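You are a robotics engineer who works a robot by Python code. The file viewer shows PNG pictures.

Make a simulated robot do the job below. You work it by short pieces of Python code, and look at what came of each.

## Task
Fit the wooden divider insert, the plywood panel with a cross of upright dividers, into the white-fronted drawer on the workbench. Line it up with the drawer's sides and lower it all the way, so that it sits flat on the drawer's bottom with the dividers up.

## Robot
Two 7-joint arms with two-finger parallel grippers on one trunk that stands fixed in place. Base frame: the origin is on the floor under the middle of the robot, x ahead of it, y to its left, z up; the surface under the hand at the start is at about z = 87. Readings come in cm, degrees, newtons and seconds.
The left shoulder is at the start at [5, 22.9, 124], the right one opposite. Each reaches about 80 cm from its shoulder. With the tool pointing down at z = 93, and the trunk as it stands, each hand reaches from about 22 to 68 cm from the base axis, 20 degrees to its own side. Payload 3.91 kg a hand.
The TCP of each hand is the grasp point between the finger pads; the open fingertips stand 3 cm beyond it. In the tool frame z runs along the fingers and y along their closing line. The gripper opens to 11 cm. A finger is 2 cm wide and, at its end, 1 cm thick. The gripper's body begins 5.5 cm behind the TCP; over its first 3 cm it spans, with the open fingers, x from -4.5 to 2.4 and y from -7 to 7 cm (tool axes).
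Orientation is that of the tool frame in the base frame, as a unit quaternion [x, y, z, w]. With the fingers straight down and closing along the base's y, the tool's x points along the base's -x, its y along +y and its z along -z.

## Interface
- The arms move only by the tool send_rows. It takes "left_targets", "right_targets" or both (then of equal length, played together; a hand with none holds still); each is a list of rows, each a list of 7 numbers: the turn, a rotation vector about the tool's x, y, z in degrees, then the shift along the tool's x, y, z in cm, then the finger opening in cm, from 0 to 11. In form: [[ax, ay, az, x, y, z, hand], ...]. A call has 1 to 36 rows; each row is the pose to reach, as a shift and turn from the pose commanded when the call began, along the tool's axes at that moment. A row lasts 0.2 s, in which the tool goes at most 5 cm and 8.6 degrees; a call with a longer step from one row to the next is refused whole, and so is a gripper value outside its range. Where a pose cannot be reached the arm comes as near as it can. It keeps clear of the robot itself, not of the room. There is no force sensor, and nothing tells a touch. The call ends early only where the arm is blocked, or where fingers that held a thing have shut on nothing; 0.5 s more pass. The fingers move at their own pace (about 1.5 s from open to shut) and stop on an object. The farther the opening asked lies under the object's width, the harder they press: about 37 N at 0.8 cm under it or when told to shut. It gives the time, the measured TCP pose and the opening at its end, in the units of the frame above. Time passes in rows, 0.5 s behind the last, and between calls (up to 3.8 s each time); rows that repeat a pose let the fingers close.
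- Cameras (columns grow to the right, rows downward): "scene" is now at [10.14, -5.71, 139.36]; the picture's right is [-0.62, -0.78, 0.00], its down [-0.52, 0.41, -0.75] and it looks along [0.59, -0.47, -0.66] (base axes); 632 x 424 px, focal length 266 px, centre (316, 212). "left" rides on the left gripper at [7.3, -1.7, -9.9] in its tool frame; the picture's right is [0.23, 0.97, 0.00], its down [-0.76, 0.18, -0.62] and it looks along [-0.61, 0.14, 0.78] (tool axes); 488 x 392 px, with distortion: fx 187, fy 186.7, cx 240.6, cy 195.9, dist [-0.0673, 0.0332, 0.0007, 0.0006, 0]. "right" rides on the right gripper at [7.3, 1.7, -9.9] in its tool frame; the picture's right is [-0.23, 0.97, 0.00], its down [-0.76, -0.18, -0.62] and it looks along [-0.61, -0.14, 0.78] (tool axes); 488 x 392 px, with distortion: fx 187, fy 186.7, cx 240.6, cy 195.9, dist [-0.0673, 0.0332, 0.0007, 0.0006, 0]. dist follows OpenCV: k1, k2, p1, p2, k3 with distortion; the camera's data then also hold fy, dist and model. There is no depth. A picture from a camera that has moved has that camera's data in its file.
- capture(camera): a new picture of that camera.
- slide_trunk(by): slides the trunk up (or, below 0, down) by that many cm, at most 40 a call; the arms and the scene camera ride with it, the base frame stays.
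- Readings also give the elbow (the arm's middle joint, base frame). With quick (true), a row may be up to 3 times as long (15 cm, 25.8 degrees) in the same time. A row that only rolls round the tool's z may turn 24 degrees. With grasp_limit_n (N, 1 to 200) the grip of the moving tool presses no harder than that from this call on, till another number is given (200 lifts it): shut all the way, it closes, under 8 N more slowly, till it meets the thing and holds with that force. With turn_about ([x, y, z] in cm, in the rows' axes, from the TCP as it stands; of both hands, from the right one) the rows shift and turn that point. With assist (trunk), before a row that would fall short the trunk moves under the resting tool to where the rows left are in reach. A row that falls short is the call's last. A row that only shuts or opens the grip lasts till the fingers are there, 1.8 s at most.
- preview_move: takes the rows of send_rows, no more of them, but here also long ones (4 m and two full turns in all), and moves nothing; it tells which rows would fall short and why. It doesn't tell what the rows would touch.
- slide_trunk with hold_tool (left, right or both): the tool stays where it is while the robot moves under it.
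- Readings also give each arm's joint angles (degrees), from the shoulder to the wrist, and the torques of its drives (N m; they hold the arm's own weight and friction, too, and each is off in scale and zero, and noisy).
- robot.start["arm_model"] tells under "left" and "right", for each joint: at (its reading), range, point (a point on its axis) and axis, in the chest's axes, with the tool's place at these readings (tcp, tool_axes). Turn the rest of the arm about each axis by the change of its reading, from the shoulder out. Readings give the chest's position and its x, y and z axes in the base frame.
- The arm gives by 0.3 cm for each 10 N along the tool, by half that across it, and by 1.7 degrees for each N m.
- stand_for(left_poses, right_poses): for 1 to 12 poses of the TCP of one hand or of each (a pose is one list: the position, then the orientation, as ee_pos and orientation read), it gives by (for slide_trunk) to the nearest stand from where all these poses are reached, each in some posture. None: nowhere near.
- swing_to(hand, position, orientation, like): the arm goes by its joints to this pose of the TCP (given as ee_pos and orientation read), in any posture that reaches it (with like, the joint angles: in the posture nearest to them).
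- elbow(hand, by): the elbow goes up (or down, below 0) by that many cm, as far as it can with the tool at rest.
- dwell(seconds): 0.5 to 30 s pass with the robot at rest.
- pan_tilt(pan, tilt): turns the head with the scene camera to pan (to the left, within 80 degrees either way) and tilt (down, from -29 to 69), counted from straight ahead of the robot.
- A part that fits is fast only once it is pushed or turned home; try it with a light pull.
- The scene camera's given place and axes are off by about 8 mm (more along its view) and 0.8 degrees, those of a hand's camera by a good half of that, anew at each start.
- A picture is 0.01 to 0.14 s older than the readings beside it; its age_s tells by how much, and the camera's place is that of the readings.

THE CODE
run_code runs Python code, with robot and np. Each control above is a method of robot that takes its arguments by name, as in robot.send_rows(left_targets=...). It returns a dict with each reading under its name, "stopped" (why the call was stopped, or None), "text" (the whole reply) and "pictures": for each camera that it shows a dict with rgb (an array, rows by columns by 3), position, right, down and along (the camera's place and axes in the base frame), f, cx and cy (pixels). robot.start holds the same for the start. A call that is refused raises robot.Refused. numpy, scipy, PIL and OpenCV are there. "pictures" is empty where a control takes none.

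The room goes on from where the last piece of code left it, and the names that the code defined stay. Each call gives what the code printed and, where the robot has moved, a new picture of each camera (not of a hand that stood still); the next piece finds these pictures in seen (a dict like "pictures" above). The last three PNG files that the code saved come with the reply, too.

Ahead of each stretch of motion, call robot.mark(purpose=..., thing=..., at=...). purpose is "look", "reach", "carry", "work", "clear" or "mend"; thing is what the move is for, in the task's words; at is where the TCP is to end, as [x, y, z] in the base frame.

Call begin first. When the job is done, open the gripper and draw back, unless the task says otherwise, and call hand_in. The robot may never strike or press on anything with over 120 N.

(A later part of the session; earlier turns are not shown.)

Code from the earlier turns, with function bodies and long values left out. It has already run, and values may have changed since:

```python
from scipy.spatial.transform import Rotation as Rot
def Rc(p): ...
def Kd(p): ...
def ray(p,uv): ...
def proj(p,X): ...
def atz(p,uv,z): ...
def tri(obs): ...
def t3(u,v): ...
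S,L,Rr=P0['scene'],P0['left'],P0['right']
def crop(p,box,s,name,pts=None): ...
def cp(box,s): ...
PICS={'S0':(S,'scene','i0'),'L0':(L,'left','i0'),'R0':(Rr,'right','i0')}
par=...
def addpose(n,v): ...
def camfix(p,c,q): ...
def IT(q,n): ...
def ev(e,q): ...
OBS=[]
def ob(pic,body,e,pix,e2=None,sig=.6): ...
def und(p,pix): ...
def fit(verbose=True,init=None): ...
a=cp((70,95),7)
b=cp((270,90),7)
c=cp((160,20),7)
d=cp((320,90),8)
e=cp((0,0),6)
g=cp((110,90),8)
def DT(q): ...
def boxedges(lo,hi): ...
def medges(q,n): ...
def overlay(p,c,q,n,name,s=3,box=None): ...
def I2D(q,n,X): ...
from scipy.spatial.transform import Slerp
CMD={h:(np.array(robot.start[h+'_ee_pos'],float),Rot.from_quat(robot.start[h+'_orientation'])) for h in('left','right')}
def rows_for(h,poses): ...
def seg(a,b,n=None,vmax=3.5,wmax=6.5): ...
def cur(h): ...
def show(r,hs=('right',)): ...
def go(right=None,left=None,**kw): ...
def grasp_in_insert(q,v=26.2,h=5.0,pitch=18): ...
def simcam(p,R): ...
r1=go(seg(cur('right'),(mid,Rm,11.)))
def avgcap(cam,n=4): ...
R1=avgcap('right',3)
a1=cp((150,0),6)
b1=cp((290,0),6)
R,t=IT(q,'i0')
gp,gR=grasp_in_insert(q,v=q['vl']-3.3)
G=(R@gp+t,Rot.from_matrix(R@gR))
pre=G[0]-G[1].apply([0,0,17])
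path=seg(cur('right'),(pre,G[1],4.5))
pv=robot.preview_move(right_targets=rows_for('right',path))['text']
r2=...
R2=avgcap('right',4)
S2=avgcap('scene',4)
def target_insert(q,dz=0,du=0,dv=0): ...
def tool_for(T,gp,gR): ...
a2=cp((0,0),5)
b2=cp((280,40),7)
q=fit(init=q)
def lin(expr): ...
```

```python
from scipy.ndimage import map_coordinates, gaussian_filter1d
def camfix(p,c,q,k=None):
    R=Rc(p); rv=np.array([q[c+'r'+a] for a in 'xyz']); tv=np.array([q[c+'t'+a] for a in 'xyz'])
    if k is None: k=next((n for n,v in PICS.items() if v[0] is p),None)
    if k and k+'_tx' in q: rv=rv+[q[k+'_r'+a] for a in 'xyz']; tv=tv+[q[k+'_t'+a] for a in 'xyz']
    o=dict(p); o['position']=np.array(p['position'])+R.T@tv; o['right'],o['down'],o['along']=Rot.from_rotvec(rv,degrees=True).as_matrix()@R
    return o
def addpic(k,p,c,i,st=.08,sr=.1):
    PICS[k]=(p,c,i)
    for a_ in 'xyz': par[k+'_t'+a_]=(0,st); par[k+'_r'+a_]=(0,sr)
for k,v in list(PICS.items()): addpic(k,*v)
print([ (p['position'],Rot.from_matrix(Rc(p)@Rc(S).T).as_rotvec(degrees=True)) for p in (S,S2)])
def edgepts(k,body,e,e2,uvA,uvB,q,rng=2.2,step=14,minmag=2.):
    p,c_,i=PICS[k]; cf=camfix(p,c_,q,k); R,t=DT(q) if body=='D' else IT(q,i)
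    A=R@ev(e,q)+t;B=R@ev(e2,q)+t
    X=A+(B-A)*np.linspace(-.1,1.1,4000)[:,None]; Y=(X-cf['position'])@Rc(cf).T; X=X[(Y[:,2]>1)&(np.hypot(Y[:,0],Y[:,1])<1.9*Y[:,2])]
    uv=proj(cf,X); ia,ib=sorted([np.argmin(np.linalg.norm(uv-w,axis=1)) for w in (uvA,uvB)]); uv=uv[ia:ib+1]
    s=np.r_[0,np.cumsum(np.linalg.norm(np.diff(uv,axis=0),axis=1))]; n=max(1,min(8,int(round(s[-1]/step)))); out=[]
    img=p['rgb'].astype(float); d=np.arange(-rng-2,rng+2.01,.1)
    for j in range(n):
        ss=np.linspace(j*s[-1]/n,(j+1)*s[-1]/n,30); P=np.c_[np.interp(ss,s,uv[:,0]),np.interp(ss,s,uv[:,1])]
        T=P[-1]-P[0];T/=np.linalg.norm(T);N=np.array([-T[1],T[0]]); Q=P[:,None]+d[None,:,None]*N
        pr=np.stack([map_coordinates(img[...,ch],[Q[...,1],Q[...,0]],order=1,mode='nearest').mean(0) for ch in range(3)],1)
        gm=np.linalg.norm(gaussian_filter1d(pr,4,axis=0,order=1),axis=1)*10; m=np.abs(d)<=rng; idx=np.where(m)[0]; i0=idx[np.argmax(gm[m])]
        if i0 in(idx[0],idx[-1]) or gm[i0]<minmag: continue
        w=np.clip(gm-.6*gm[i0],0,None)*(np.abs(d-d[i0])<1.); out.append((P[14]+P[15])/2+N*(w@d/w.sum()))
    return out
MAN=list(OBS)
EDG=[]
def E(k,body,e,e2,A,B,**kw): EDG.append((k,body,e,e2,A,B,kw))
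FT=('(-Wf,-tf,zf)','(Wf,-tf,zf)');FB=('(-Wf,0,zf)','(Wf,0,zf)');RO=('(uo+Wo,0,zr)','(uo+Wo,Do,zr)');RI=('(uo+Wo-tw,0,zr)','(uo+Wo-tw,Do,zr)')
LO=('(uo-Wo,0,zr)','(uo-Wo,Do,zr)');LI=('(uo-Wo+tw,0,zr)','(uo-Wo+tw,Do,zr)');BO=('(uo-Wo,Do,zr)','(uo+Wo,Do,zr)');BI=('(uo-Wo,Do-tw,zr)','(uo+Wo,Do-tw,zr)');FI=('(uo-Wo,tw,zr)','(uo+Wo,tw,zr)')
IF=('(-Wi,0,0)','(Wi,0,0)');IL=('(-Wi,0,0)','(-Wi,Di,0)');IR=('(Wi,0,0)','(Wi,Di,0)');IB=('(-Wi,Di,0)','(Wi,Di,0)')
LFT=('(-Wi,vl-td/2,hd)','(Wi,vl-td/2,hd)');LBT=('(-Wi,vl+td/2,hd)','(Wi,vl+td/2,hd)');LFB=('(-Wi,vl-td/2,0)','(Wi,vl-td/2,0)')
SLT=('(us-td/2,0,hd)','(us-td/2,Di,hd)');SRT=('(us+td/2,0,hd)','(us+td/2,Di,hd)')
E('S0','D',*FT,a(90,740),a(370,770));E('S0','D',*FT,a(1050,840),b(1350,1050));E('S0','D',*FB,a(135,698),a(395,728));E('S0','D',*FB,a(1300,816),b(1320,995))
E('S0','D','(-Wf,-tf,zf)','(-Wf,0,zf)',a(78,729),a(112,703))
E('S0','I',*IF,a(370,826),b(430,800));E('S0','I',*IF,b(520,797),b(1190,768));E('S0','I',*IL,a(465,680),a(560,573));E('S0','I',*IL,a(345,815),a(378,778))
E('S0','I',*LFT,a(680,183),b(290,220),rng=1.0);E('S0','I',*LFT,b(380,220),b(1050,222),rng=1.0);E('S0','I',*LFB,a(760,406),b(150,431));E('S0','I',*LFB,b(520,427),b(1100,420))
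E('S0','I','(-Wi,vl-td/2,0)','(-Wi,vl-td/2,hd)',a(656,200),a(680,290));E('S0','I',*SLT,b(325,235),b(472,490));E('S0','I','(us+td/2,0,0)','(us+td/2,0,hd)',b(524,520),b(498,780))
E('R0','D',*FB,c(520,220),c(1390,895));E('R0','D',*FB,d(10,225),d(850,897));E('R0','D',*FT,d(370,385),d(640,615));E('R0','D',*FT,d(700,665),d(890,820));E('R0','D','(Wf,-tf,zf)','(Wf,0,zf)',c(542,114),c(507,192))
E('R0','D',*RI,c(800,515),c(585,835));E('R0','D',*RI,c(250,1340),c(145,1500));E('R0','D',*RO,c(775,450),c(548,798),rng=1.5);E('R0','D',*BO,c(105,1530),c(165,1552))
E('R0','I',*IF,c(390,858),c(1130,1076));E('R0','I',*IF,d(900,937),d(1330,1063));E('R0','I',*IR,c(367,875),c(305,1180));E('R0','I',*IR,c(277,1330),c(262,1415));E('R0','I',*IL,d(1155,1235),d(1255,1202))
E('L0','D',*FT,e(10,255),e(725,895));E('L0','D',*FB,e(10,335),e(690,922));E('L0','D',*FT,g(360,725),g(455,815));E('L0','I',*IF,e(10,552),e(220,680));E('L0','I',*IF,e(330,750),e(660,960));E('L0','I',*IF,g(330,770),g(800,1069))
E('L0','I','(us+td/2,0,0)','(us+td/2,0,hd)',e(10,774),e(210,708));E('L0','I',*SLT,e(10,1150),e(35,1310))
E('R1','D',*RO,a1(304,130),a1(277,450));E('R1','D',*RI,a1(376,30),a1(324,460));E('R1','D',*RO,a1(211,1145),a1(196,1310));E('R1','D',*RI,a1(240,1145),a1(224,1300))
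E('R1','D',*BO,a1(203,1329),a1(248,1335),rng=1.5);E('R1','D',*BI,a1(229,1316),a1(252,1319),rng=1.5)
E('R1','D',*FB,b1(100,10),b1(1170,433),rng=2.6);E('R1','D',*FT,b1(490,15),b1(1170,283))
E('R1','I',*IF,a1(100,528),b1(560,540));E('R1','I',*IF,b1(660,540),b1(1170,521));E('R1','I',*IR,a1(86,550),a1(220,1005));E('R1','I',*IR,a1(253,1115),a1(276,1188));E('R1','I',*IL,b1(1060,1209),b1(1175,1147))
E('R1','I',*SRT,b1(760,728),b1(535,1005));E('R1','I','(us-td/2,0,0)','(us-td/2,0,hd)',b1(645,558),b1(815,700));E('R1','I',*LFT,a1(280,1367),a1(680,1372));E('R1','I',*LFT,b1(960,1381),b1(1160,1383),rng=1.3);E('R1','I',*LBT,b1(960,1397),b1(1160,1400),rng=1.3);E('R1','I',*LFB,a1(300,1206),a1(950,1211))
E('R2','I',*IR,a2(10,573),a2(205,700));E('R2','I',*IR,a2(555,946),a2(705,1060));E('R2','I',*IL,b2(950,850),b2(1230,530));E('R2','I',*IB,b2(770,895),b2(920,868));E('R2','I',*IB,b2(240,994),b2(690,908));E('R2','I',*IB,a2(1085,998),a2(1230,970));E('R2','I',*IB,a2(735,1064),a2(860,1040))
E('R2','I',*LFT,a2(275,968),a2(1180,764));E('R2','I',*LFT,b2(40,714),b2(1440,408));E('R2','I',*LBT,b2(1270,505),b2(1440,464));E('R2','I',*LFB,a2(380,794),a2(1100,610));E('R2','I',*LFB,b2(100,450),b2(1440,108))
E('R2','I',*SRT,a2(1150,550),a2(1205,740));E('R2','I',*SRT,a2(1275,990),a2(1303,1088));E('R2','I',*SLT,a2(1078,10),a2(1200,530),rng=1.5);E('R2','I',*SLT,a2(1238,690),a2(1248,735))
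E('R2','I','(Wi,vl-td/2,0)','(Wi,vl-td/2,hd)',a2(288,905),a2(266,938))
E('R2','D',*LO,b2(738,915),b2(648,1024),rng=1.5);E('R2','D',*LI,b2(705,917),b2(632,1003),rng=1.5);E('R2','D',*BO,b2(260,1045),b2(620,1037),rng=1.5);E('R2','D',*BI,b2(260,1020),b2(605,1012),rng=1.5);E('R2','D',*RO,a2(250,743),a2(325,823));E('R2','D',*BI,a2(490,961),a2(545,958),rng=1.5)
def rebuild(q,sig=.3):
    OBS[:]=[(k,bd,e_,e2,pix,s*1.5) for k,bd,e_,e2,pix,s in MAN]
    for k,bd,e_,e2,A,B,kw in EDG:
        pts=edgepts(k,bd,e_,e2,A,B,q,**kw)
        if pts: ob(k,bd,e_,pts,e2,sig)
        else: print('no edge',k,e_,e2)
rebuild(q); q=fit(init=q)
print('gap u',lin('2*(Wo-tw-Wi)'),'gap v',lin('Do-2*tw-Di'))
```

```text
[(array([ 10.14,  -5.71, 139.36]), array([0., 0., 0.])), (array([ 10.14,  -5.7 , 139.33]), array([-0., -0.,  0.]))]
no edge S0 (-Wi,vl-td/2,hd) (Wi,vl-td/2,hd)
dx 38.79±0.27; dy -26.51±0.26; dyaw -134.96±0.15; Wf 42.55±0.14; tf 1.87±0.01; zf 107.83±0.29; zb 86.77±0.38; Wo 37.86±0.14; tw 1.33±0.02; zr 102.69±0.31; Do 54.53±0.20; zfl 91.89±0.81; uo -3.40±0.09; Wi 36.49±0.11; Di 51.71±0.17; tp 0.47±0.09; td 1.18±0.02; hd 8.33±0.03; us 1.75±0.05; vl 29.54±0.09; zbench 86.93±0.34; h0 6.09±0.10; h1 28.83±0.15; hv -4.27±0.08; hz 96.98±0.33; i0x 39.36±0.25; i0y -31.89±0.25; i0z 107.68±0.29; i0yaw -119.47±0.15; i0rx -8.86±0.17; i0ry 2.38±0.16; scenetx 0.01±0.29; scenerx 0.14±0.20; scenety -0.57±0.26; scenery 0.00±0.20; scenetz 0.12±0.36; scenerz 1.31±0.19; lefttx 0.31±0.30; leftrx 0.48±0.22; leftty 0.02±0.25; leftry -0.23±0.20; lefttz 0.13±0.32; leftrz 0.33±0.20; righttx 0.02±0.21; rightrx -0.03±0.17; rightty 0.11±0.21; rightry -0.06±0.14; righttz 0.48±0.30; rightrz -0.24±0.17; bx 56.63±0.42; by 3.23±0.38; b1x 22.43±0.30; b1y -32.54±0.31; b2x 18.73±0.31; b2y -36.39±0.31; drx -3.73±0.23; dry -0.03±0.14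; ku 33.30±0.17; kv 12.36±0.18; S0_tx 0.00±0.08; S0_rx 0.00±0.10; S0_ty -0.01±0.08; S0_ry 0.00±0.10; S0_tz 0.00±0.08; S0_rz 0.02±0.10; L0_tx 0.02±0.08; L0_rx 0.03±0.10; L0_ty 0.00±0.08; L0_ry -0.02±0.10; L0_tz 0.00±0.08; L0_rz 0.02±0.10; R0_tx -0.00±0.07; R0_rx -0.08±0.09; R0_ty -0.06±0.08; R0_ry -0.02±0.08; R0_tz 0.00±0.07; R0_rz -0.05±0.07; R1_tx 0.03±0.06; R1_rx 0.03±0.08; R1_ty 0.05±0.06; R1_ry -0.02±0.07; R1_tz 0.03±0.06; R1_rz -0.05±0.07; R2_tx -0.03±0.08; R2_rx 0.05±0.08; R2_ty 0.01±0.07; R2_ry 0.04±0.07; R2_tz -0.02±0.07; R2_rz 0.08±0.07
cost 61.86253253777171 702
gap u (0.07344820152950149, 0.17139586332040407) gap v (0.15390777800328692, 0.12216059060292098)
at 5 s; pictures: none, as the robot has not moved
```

```python
gp,gR0=grasp_in_insert(q,v=q['vl']-3.05,h=5.1,pitch=17); gR=gR0@np.diag([-1,-1,1.])
G=tool_for(IT(q,'i0'),gp,gR); G0=tool_for(IT(q,'i0'),gp,gR0)
pre2=G[0]-G[1].apply([0,0,8.5]); print(G[0],pre2)
def prof(n,ramp=3):
    v=np.minimum(1,np.minimum(np.arange(1,n+1),np.arange(n,0,-1))/(ramp+.5)); return np.cumsum(v)/v.sum()
p0,R0_,o0=cur('right'); sl=Slerp([0,1],Rot.concatenate([R0_,G0[1]]))
path=[(p0+(pre2-p0)*s,sl(min(s,1))*Rot.from_euler('z',-180*s,degrees=True),4.5) for s in prof(25)]
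rows=rows_for('right',path); print(np.array(rows)[[0,10,-2,-1]])
pv=robot.preview_move(right_targets=rows+rows_for('right',[(G[0],G[1],4.5),(*tool_for(target_insert(q,17),gp,gR),4.5),(*tool_for(target_insert(q,0),gp,gR),4.5)]))['text'];print(pv)
if 'every row is in reach' in pv:
    robot.mark(purpose='reach',thing='wooden divider insert',at=list(map(float,G[0])))
    r3=go(path)
    R3=avgcap('right',4); overlay(R3,'right',q,'i0','c.png',3)
```

```text
[ 61.86 -46.85 108.56] [ 60.64 -46.55 116.97]
[[  -0.      0.01   -2.29   -0.01   -0.      0.11    4.5 ]
 [  -0.29    0.37  -77.92   -0.44   -0.06    3.83    4.5 ]
 [  -1.52    0.06 -177.6    -1.     -0.14    8.74    4.5 ]
 [  -1.57    0.03 -179.89   -1.01   -0.14    8.85    4.5 ]]
every row is in reach
t 10.2 stopped None chest [-0.03, -0.14, 124.0]
right [ 60.81 -46.48 116.95] err [ 0.17  0.07 -0.02] rot err(world) [0.06 0.07 0.15] open 4.48 
  q [104.3, 4.2, 95.5, 38.2, 80.1, 89.8, -12.4] tau [17.23, -0.92, -3.65, -1.13, -0.05, -0.12, 0.02] elbow [34.88, -27.36, 131.55]
right pos spread [0. 0. 0.] img noise 12.150901370199996
at 10 s; pictures: scene, right, c.png
```

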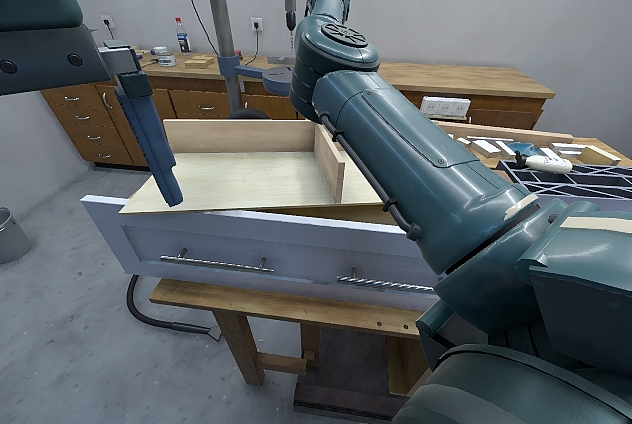

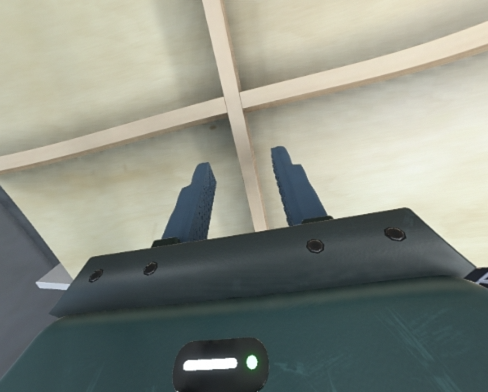

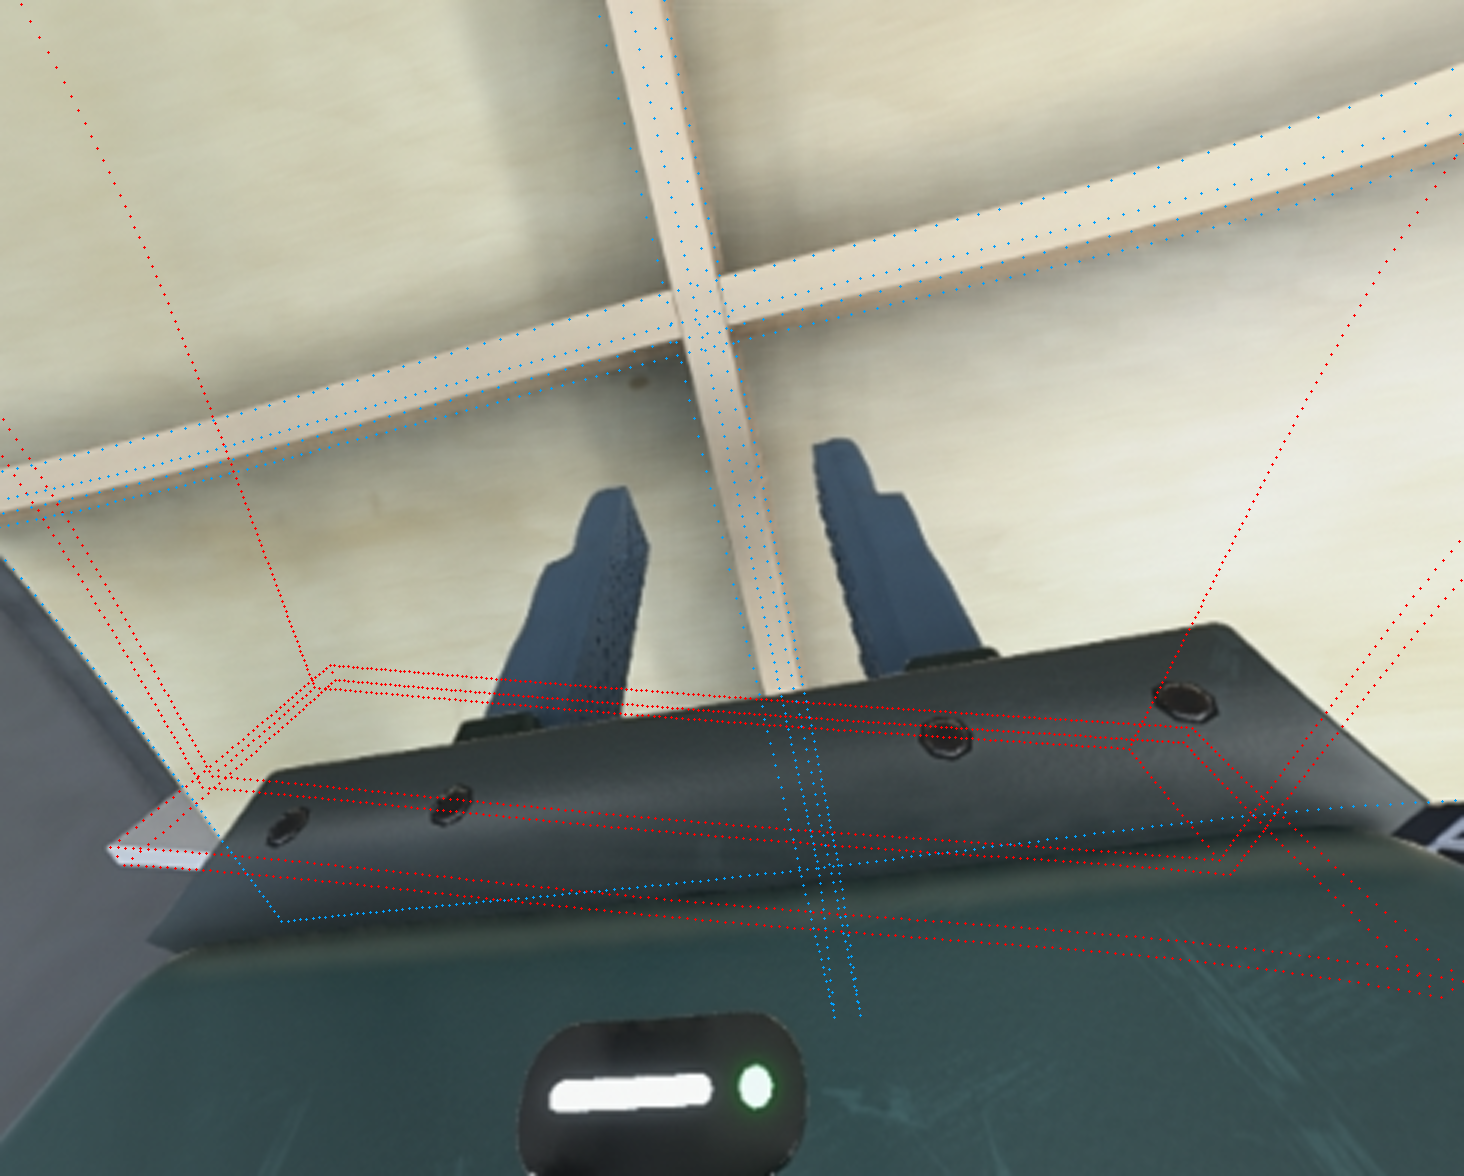

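```python
addpic('R3',R3,'right','i0')
def man(k,body,e,pix,e2=None,sig=.6): MAN.append((k,body,e,e2,np.atleast_2d(np.array(pix,float)),sig))
man('R3','I',SLT[0],[t3(610,10),t3(655,220),t3(762,680)],SLT[1]);man('R3','I',SRT[0],[t3(661,10),t3(706,220),t3(801,680)],SRT[1])
man('R3','D','(-Wf,0,zf)',t3(106,849));man('R3','D','(-Wf,-tf,zf)',t3(120,865))
par.update(k2u=(-2,10),k2v=(27,10));man('R3','I','(k2u,k2v,0)',t3(639,382));man('R2','I','(k2u,k2v,0)',a2(1317,536))
rebuild(q:={**{n:v[0] for n,v in par.items()},**q}); q=fit(False,init=q)
E('R3','I',*SLT,t3(610,10),t3(665,270));E('R3','I',*SLT,t3(690,370),t3(762,680));E('R3','I',*SRT,t3(661,10),t3(715,260));E('R3','I',*SRT,t3(735,350),t3(801,680))
E('R3','I',*LBT,t3(10,468),t3(655,293));E('R3','I',*LBT,t3(735,272),t3(1455,66));E('R3','I',*LFT,t3(10,510),t3(665,342));E('R3','I',*LFT,t3(745,322),t3(1455,132))
E('R3','I',*IL,t3(8,565),t3(175,783));E('R3','I',*IF,t3(1432,803),t3(1460,801));E('R3','D',*FT,t3(128,865),t3(192,869));E('R3','D',*FB,t3(120,849),t3(200,853))
E('R3','D','(-Wf,0,zf)','(-Wf,0,zb)',t3(115,840),t3(172,796))
rebuild(q); q=fit(init=q)
print('gap u',lin('2*(Wo-tw-Wi)'),'gap v',lin('Do-2*tw-Di'))
def contacts(q):
    C=I2D(q,'i0',[(-q['Wi'],0,-q['tp']),(q['Wi'],0,-q['tp']),(q['Wi'],q['Di'],-q['tp']),(-q['Wi'],q['Di'],-q['tp'])])
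    def cr(A,B,ax,val): return A+(B-A)*(val-A[ax])/(B[ax]-A[ax])
    return dict(frontL=cr(C[0],C[3],1,0)[2]-q['zf'],frontF=cr(C[0],C[1],1,0)[2]-q['zf'],backR=cr(C[1],C[2],1,q['Do'])[2]-q['zr'],backB=cr(C[3],C[2],1,q['Do'])[2]-q['zr'],leftB=cr(C[3],C[2],0,q['uo']-q['Wo']+q['tw'])[2]-q['zr'],rightR=cr(C[1],C[2],0,q['uo']+q['Wo']-q['tw'])[2]-q['zr'])
print(contacts(q))
```

```text
no edge S0 (-Wi,vl-td/2,hd) (Wi,vl-td/2,hd)
no edge S0 (-Wi,vl-td/2,hd) (Wi,vl-td/2,hd)
no edge S0 (-Wi,vl-td/2,hd) (Wi,vl-td/2,hd)
dx 38.87±0.09; dy -26.65±0.09; dyaw -135.00±0.14; Wf 42.55±0.11; tf 1.88±0.01; zf 107.82±0.28; zb 86.75±0.37; Wo 37.88±0.12; tw 1.33±0.02; zr 102.66±0.31; Do 54.47±0.18; zfl 91.87±0.81; uo -3.43±0.08; Wi 36.44±0.10; Di 51.57±0.16; tp 0.47±0.09; td 1.17±0.01; hd 8.34±0.03; us 1.74±0.05; vl 29.45±0.08; zbench 86.96±0.34; h0 6.10±0.10; h1 28.82±0.14; hv -4.27±0.08; hz 96.98±0.32; i0x 39.40±0.08; i0y -32.06±0.08; i0z 107.69±0.28; i0yaw -119.46±0.14; i0rx -8.80±0.09; i0ry 2.41±0.07; scenetx 0.11±0.19; scenerx 0.17±0.15; scenety -0.68±0.23; scenery -0.00±0.18; scenetz 0.25±0.25; scenerz 1.31±0.15; lefttx 0.21±0.19; leftrx 0.48±0.20; leftty 0.04±0.21; leftry -0.17±0.17; lefttz 0.13±0.27; leftrz 0.32±0.17; righttx -0.09±0.06; rightrx -0.04±0.09; rightty 0.15±0.18; rightry -0.08±0.10; righttz 0.57±0.22; rightrz -0.25±0.12; bx 56.67±0.27; by 3.05±0.22; b1x 22.47±0.15; b1y -32.69±0.17; b2x 18.78±0.17; b2y -36.53±0.19; drx -3.70±0.16; dry -0.07±0.07; ku 33.25±0.16; kv 12.33±0.18; S0_tx 0.00±0.08; S0_rx 0.00±0.10; S0_ty -0.01±0.08; S0_ry -0.00±0.10; S0_tz 0.00±0.08; S0_rz 0.02±0.10; L0_tx 0.01±0.08; L0_rx 0.03±0.10; L0_ty 0.00±0.08; L0_ry -0.01±0.10; L0_tz 0.00±0.08; L0_rz 0.02±0.10; R0_tx 0.01±0.07; R0_rx -0.07±0.08; R0_ty -0.05±0.07; R0_ry 0.00±0.07; R0_tz -0.02±0.06; R0_rz -0.06±0.06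; R1_tx 0.04±0.06; R1_rx 0.05±0.08; R1_ty 0.06±0.06; R1_ry -0.01±0.06; R1_tz 0.03±0.05; R1_rz -0.08±0.06; R2_tx -0.05±0.08; R2_rx 0.04±0.08; R2_ty 0.04±0.07; R2_ry 0.03±0.06; R2_tz -0.07±0.07; R2_rz 0.07±0.06; R3_tx -0.00±0.08; R3_rx -0.02±0.09; R3_ty -0.05±0.08; R3_ry -0.02±0.08; R3_tz 0.07±0.07; R3_rz 0.05±0.07; k2u -2.02±0.10; k2v 28.16±0.12
  res S0 (-Wi,vl-td/2,hd) (Wi,vl-td/2,hd) [-0.91]
cost 71.51937021838899 796
gap u (0.21567431862176534, 0.1586056693617122) gap v (0.241871241094735, 0.11862505215919215)
{'frontL': np.float64(0.0913154310649702), 'frontF': np.float64(0.07386365917136573), 'backR': np.float64(0.03348207020607674), 'backB': np.float64(0.06172690287756666), 'leftB': np.float64(0.9362129272176389), 'rightR': np.float64(2.0089772609512835)}
at 10 s; pictures: none, as the robot has not moved
```

```python
def toolpose(r,h='right'): return np.array(r[h+'_ee_pos']),Rot.from_quat(r[h+'_orientation'])
print([k for k in R3['r']])
def fing(p,r,uv,y):
    cf=camfix(p,'right',q,'none'); o,v=ray(cf,uv); tp_,tR=toolpose(r); o=tR.inv().apply(o-tp_); v=tR.inv().apply(v); return o+v*(y-o[1])/v[1],o
for p,r,uv,y in [(R1,r1,a1(117,1027),-5.51),(R1,r1,a1(177,1140),-5.51),(R1,r1,b1(162,833),5.51),(R1,r1,b1(162,975),5.51),(R2,r2,a2(1045,811),-2.24),(R2,r2,a2(1082,908),-2.24)]:
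    print(fing(p,p['r'] if 'right_ee_pos' in p['r'] else r,uv,y))
print(r3['text']); print(R3['r']['text'])
```

```text
['stopped', 'text', 'taken', 'pictures']
(array([ 1.3 , -5.51,  2.63]), array([ 7.06,  1.39, -9.53]))
(array([-0.51, -5.51,  2.61]), array([ 7.06,  1.39, -9.53]))
(array([1.07, 5.51, 3.16]), array([ 7.06,  1.39, -9.53]))
(array([-0.83,  5.51,  3.11]), array([ 7.06,  1.39, -9.53]))
(array([ 1.19, -2.24,  2.57]), array([ 6.96,  1.48, -9.56]))
(array([-0.56, -2.24,  2.57]), array([ 6.96,  1.48, -9.56]))
t: 10.2
left_ee_pos: [28.83, -1.25, 130.6]
left_orientation: [-0.001, 1.0, 0.0, 0.0]
left_opening: 11.02
left_joint angles: [128.2, 13.4, -80.3, 99.5, -49.6, 99.8, -87.0]
left_joint torques: [10.59, 1.82, 4.68, -3.65, -0.02, -0.18, -0.07]
left_elbow: [28.8, 28.31, 143.06]
right_ee_pos: [60.81, -46.48, 116.95]
right_orientation: [0.964, -0.257, 0.073, -0.002]
right_opening: 4.48
right_joint angles: [104.3, 4.2, 95.5, 38.2, 80.1, 89.8, -12.4]
right_joint torques: [17.23, -0.92, -3.65, -1.13, -0.05, -0.12, 0.02]
right_elbow: [34.88, -27.36, 131.55]
right joints allow a turn about the tool's z of: [180.0, -160.0]
trunk travel left (down, up): [-46.0, 4.3]
chest position: [-0.03, -0.14, 124.0]
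chest axes: [[1.0, 0.0, 0.0001], [0.0, 1.0, -0.0001], [-0.0001, 0.0001, 1.0]]
head pan, tilt: [-38.4, 41.3]
taken
at 10 s; pictures: none, as the robot has not moved
```

```python
gp,gR0=grasp_in_insert(q,v=q['vl']-3.0,h=5.1,pitch=17); gR=gR0@np.diag([-1,-1,1.])
G=tool_for(IT(q,'i0'),gp,gR); Gc=G[0]-np.array([.12,.03,-.05]); print(G[0])
path=seg(cur('right'),(Gc,G[1],3.0),n=6)+[(Gc,G[1],0.)]
robot.mark(purpose='reach',thing='wooden divider insert',at=list(map(float,Gc)))
r4=go(path)
R4=avgcap('right',4);S4=avgcap('scene',3); overlay(R4,'right',q,'i0','b.png',3);overlay(S4,'scene',q,'i0','c.png',4,(60,90,440,300))
```

```text
[ 61.86 -46.99 108.6 ]
t 12.4 stopped None chest [-0.02, -0.13, 124.0]
right [ 61.88 -46.86 108.51] err [ 0.14  0.16 -0.14] rot err(world) [0.1  0.26 0.15] open 1.19 
  q [96.4, 5.4, 98.3, 36.8, 83.0, 82.5, -12.1] tau [17.32, -0.35, -3.09, -0.24, -0.15, -0.1, -0.01] elbow [35.47, -27.62, 127.11]
right pos spread [0. 0. 0.] img noise 4.198932325753412
scene pos spread [0. 0. 0.] img noise 0.5343554299770715
at 12 s; pictures: scene, right, b.png, c.png
```

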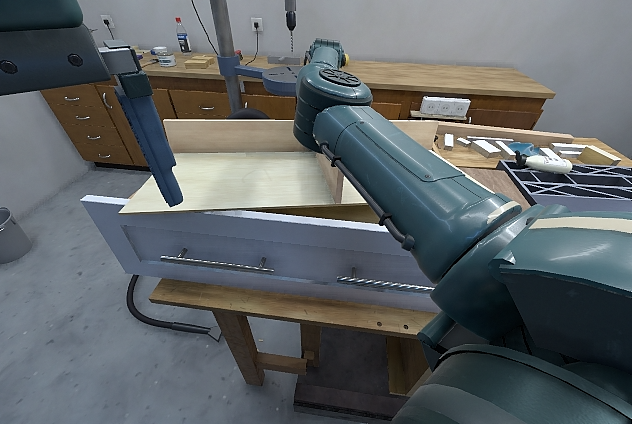

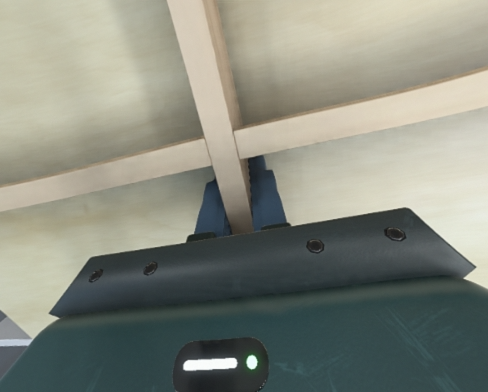

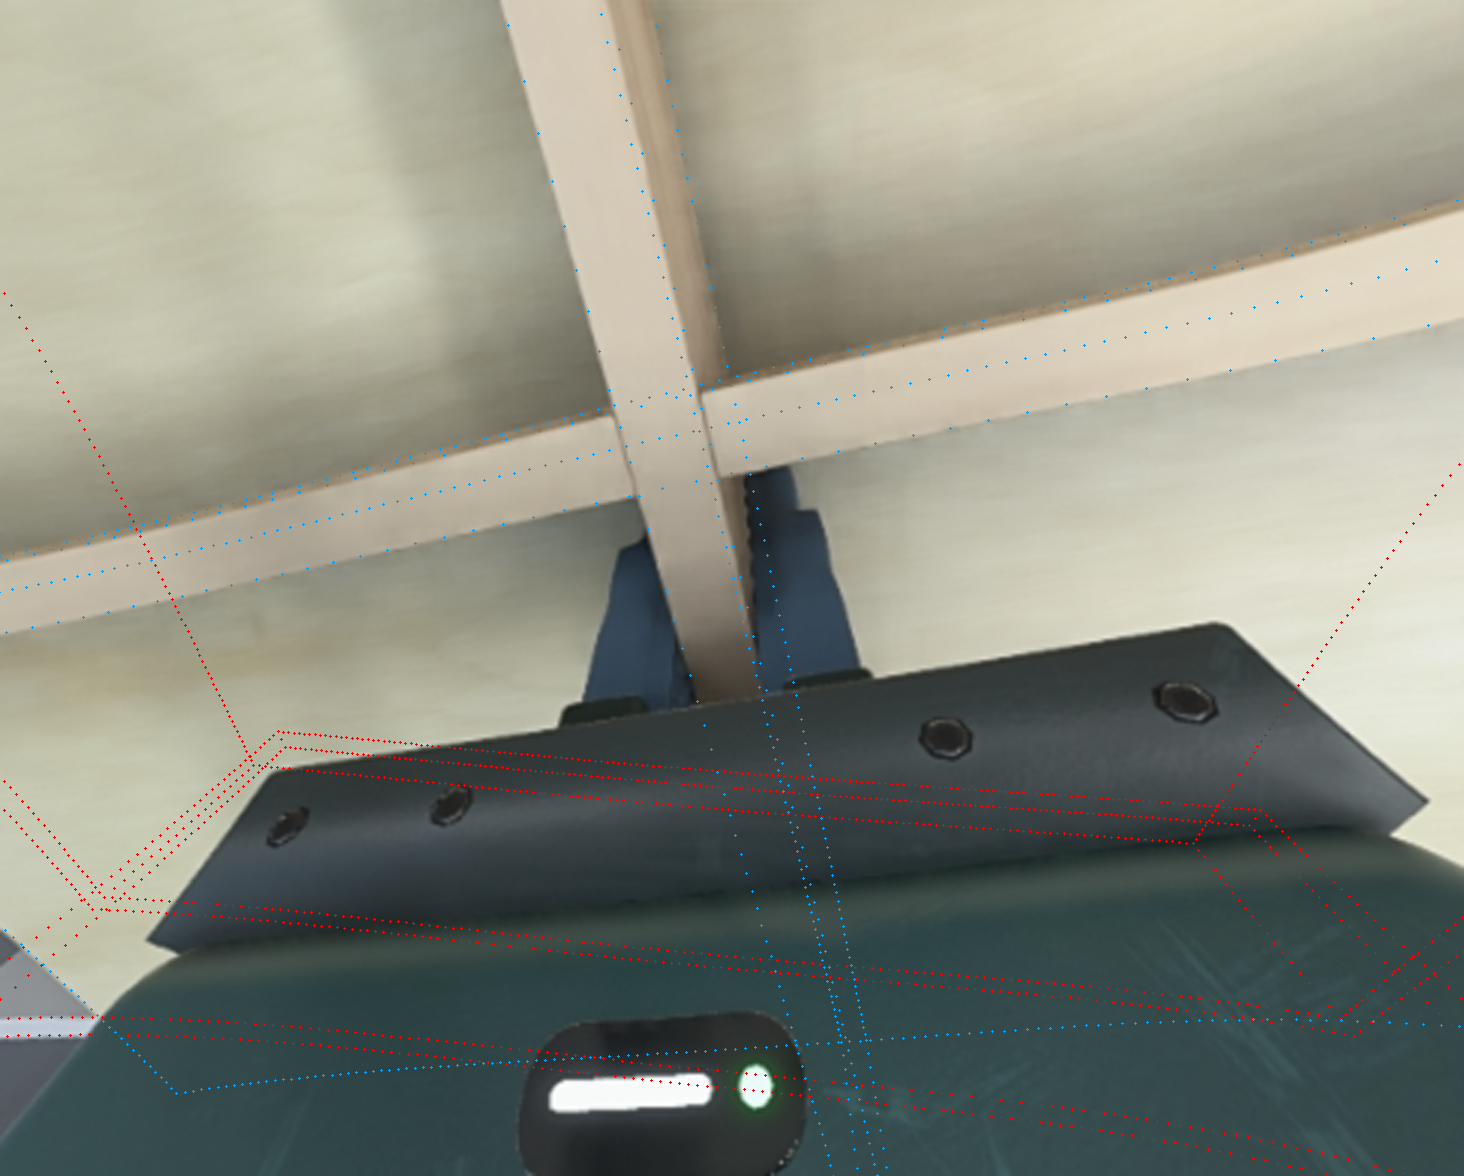

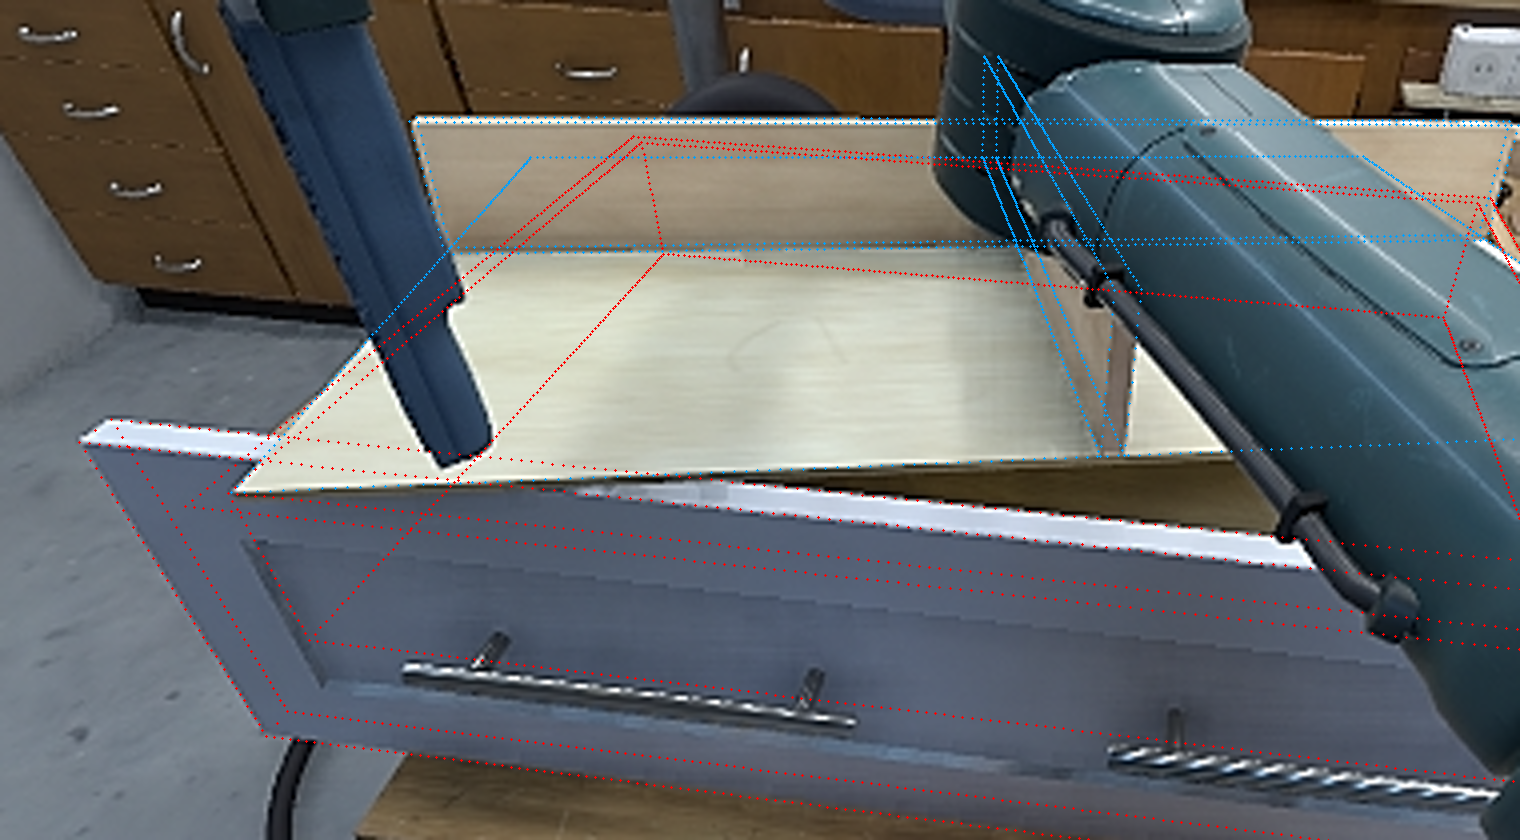

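```python
def sm(t,a_,b_): x=np.clip((t-a_)/(b_-a_),0,1); return x*x*(3-2*x)
def toD(q,T): Rd,td_=DT(q); return Rd.T@T[0],Rd.T@(T[1]-td_)
def toW(q,T): Rd,td_=DT(q); return Rd@T[0],Rd@T[1]+td_
cen=np.array([0,q['Di']/2,-q['tp']])
def pose_c(c_,yaw=0,rx=0,ry=0):
    R=Rot.from_euler('XYZ',[rx,ry,yaw],degrees=True).as_matrix(); return R,np.array(c_)-R@cen
def desc(q,T):
    R,t=toD(q,T); return R@cen+t,Rot.from_matrix(R).as_euler('XYZ',degrees=True)
def clear(q,TD):
    R,t=TD; U,V=np.meshgrid(np.linspace(-q['Wi'],q['Wi'],150),np.linspace(0,q['Di'],110)); X=np.c_[U.ravel(),V.ravel(),np.full(U.size,-q['tp'])]@R.T+t
    f=(X[:,1]<.3)&(X[:,1]>-q['tf']); return (round(X[f,2].min()-q['zf'],2) if f.any() else None, round(X[:,2].min()-q['zr'],2))
# grasp transform against the commanded pose
Ri,ti=IT(q,'i0'); gpc=Ri.T@(CMD['right'][0]-ti); gRc=Ri.T@CMD['right'][1].as_matrix()
c0,e0=desc(q,IT(q,'i0')); print(c0,e0)
c1=np.array([q['uo'],q['Do']/2,110.0]); path=[];n=14
for i in range(1,n+1):
    t=i/n; sz=sm(t,0,.5); sr=sm(t,.08,.65); sy=sm(t,.25,1)
    TD=pose_c([*(c0[:2]+(c1[:2]-c0[:2])*sy),c0[2]+(c1[2]-c0[2])*sz],e0[2]*(1-sy),e0[0]*(1-sr),e0[1]*(1-sr)); print(clear(q,TD),end=' ')
    path.append((*tool_for(toW(q,TD),gpc,gRc),0.))
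pv=robot.preview_move(right_targets=rows_for('right',path))['text'];print(pv)
if 'every row is in reach' in pv:
    robot.mark(purpose='carry',thing='wooden divider insert',at=list(map(float,path[-1][0])))
    r5=go(path)
    R5=avgcap('right',4);S5=avgcap('scene',3);L5=avgcap('left',3)
    Tn=toW(q,TD); overlay(R5,'right',q,Tn,'a.png',3);overlay(L5,'left',q,Tn,'b.png',5,(0,0,260,270));overlay(S5,'scene',q,Tn,'c.png',4,(60,70,480,300))
```

```text
[ -3.38  28.92 105.14] [-5.42  0.05 15.36]
(np.float64(0.32), np.float64(-0.53)) (np.float64(0.92), np.float64(0.27)) (np.float64(1.58), np.float64(1.57)) (np.float64(2.18), np.float64(3.12)) (np.float64(2.63), np.float64(4.69)) (np.float64(2.82), np.float64(6.0)) (np.float64(2.64), np.float64(6.81)) (np.float64(2.32), np.float64(7.18)) (np.float64(2.18), np.float64(7.34)) (np.float64(2.18), np.float64(7.34)) (np.float64(2.18), np.float64(7.34)) (None, np.float64(7.34)) (None, np.float64(7.34)) (None, np.float64(7.34)) every row is in reach
t 16.3 stopped None chest [0.2, -0.06, 124.03]
right [ 59.96 -45.46 113.63] err [-0.01  0.01 -0.17] rot err(world) [0.05 0.2  0.11] open 1.19 
  q [100.7, -6.7, 93.4, 55.0, 80.7, 81.2, -3.5] tau [28.13, -1.91, -9.3, -1.76, 0.24, -0.91, 0.11] elbow [35.51, -21.46, 129.49]
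right pos spread [0. 0. 0.] img noise 10.602089055668223
scene pos spread [0. 0. 0.] img noise 0.5338828813263804
left pos spread [0. 0. 0.] img noise 6.455385021645798
at 16 s; pictures: scene, right, a.png, b.png, c.png
```

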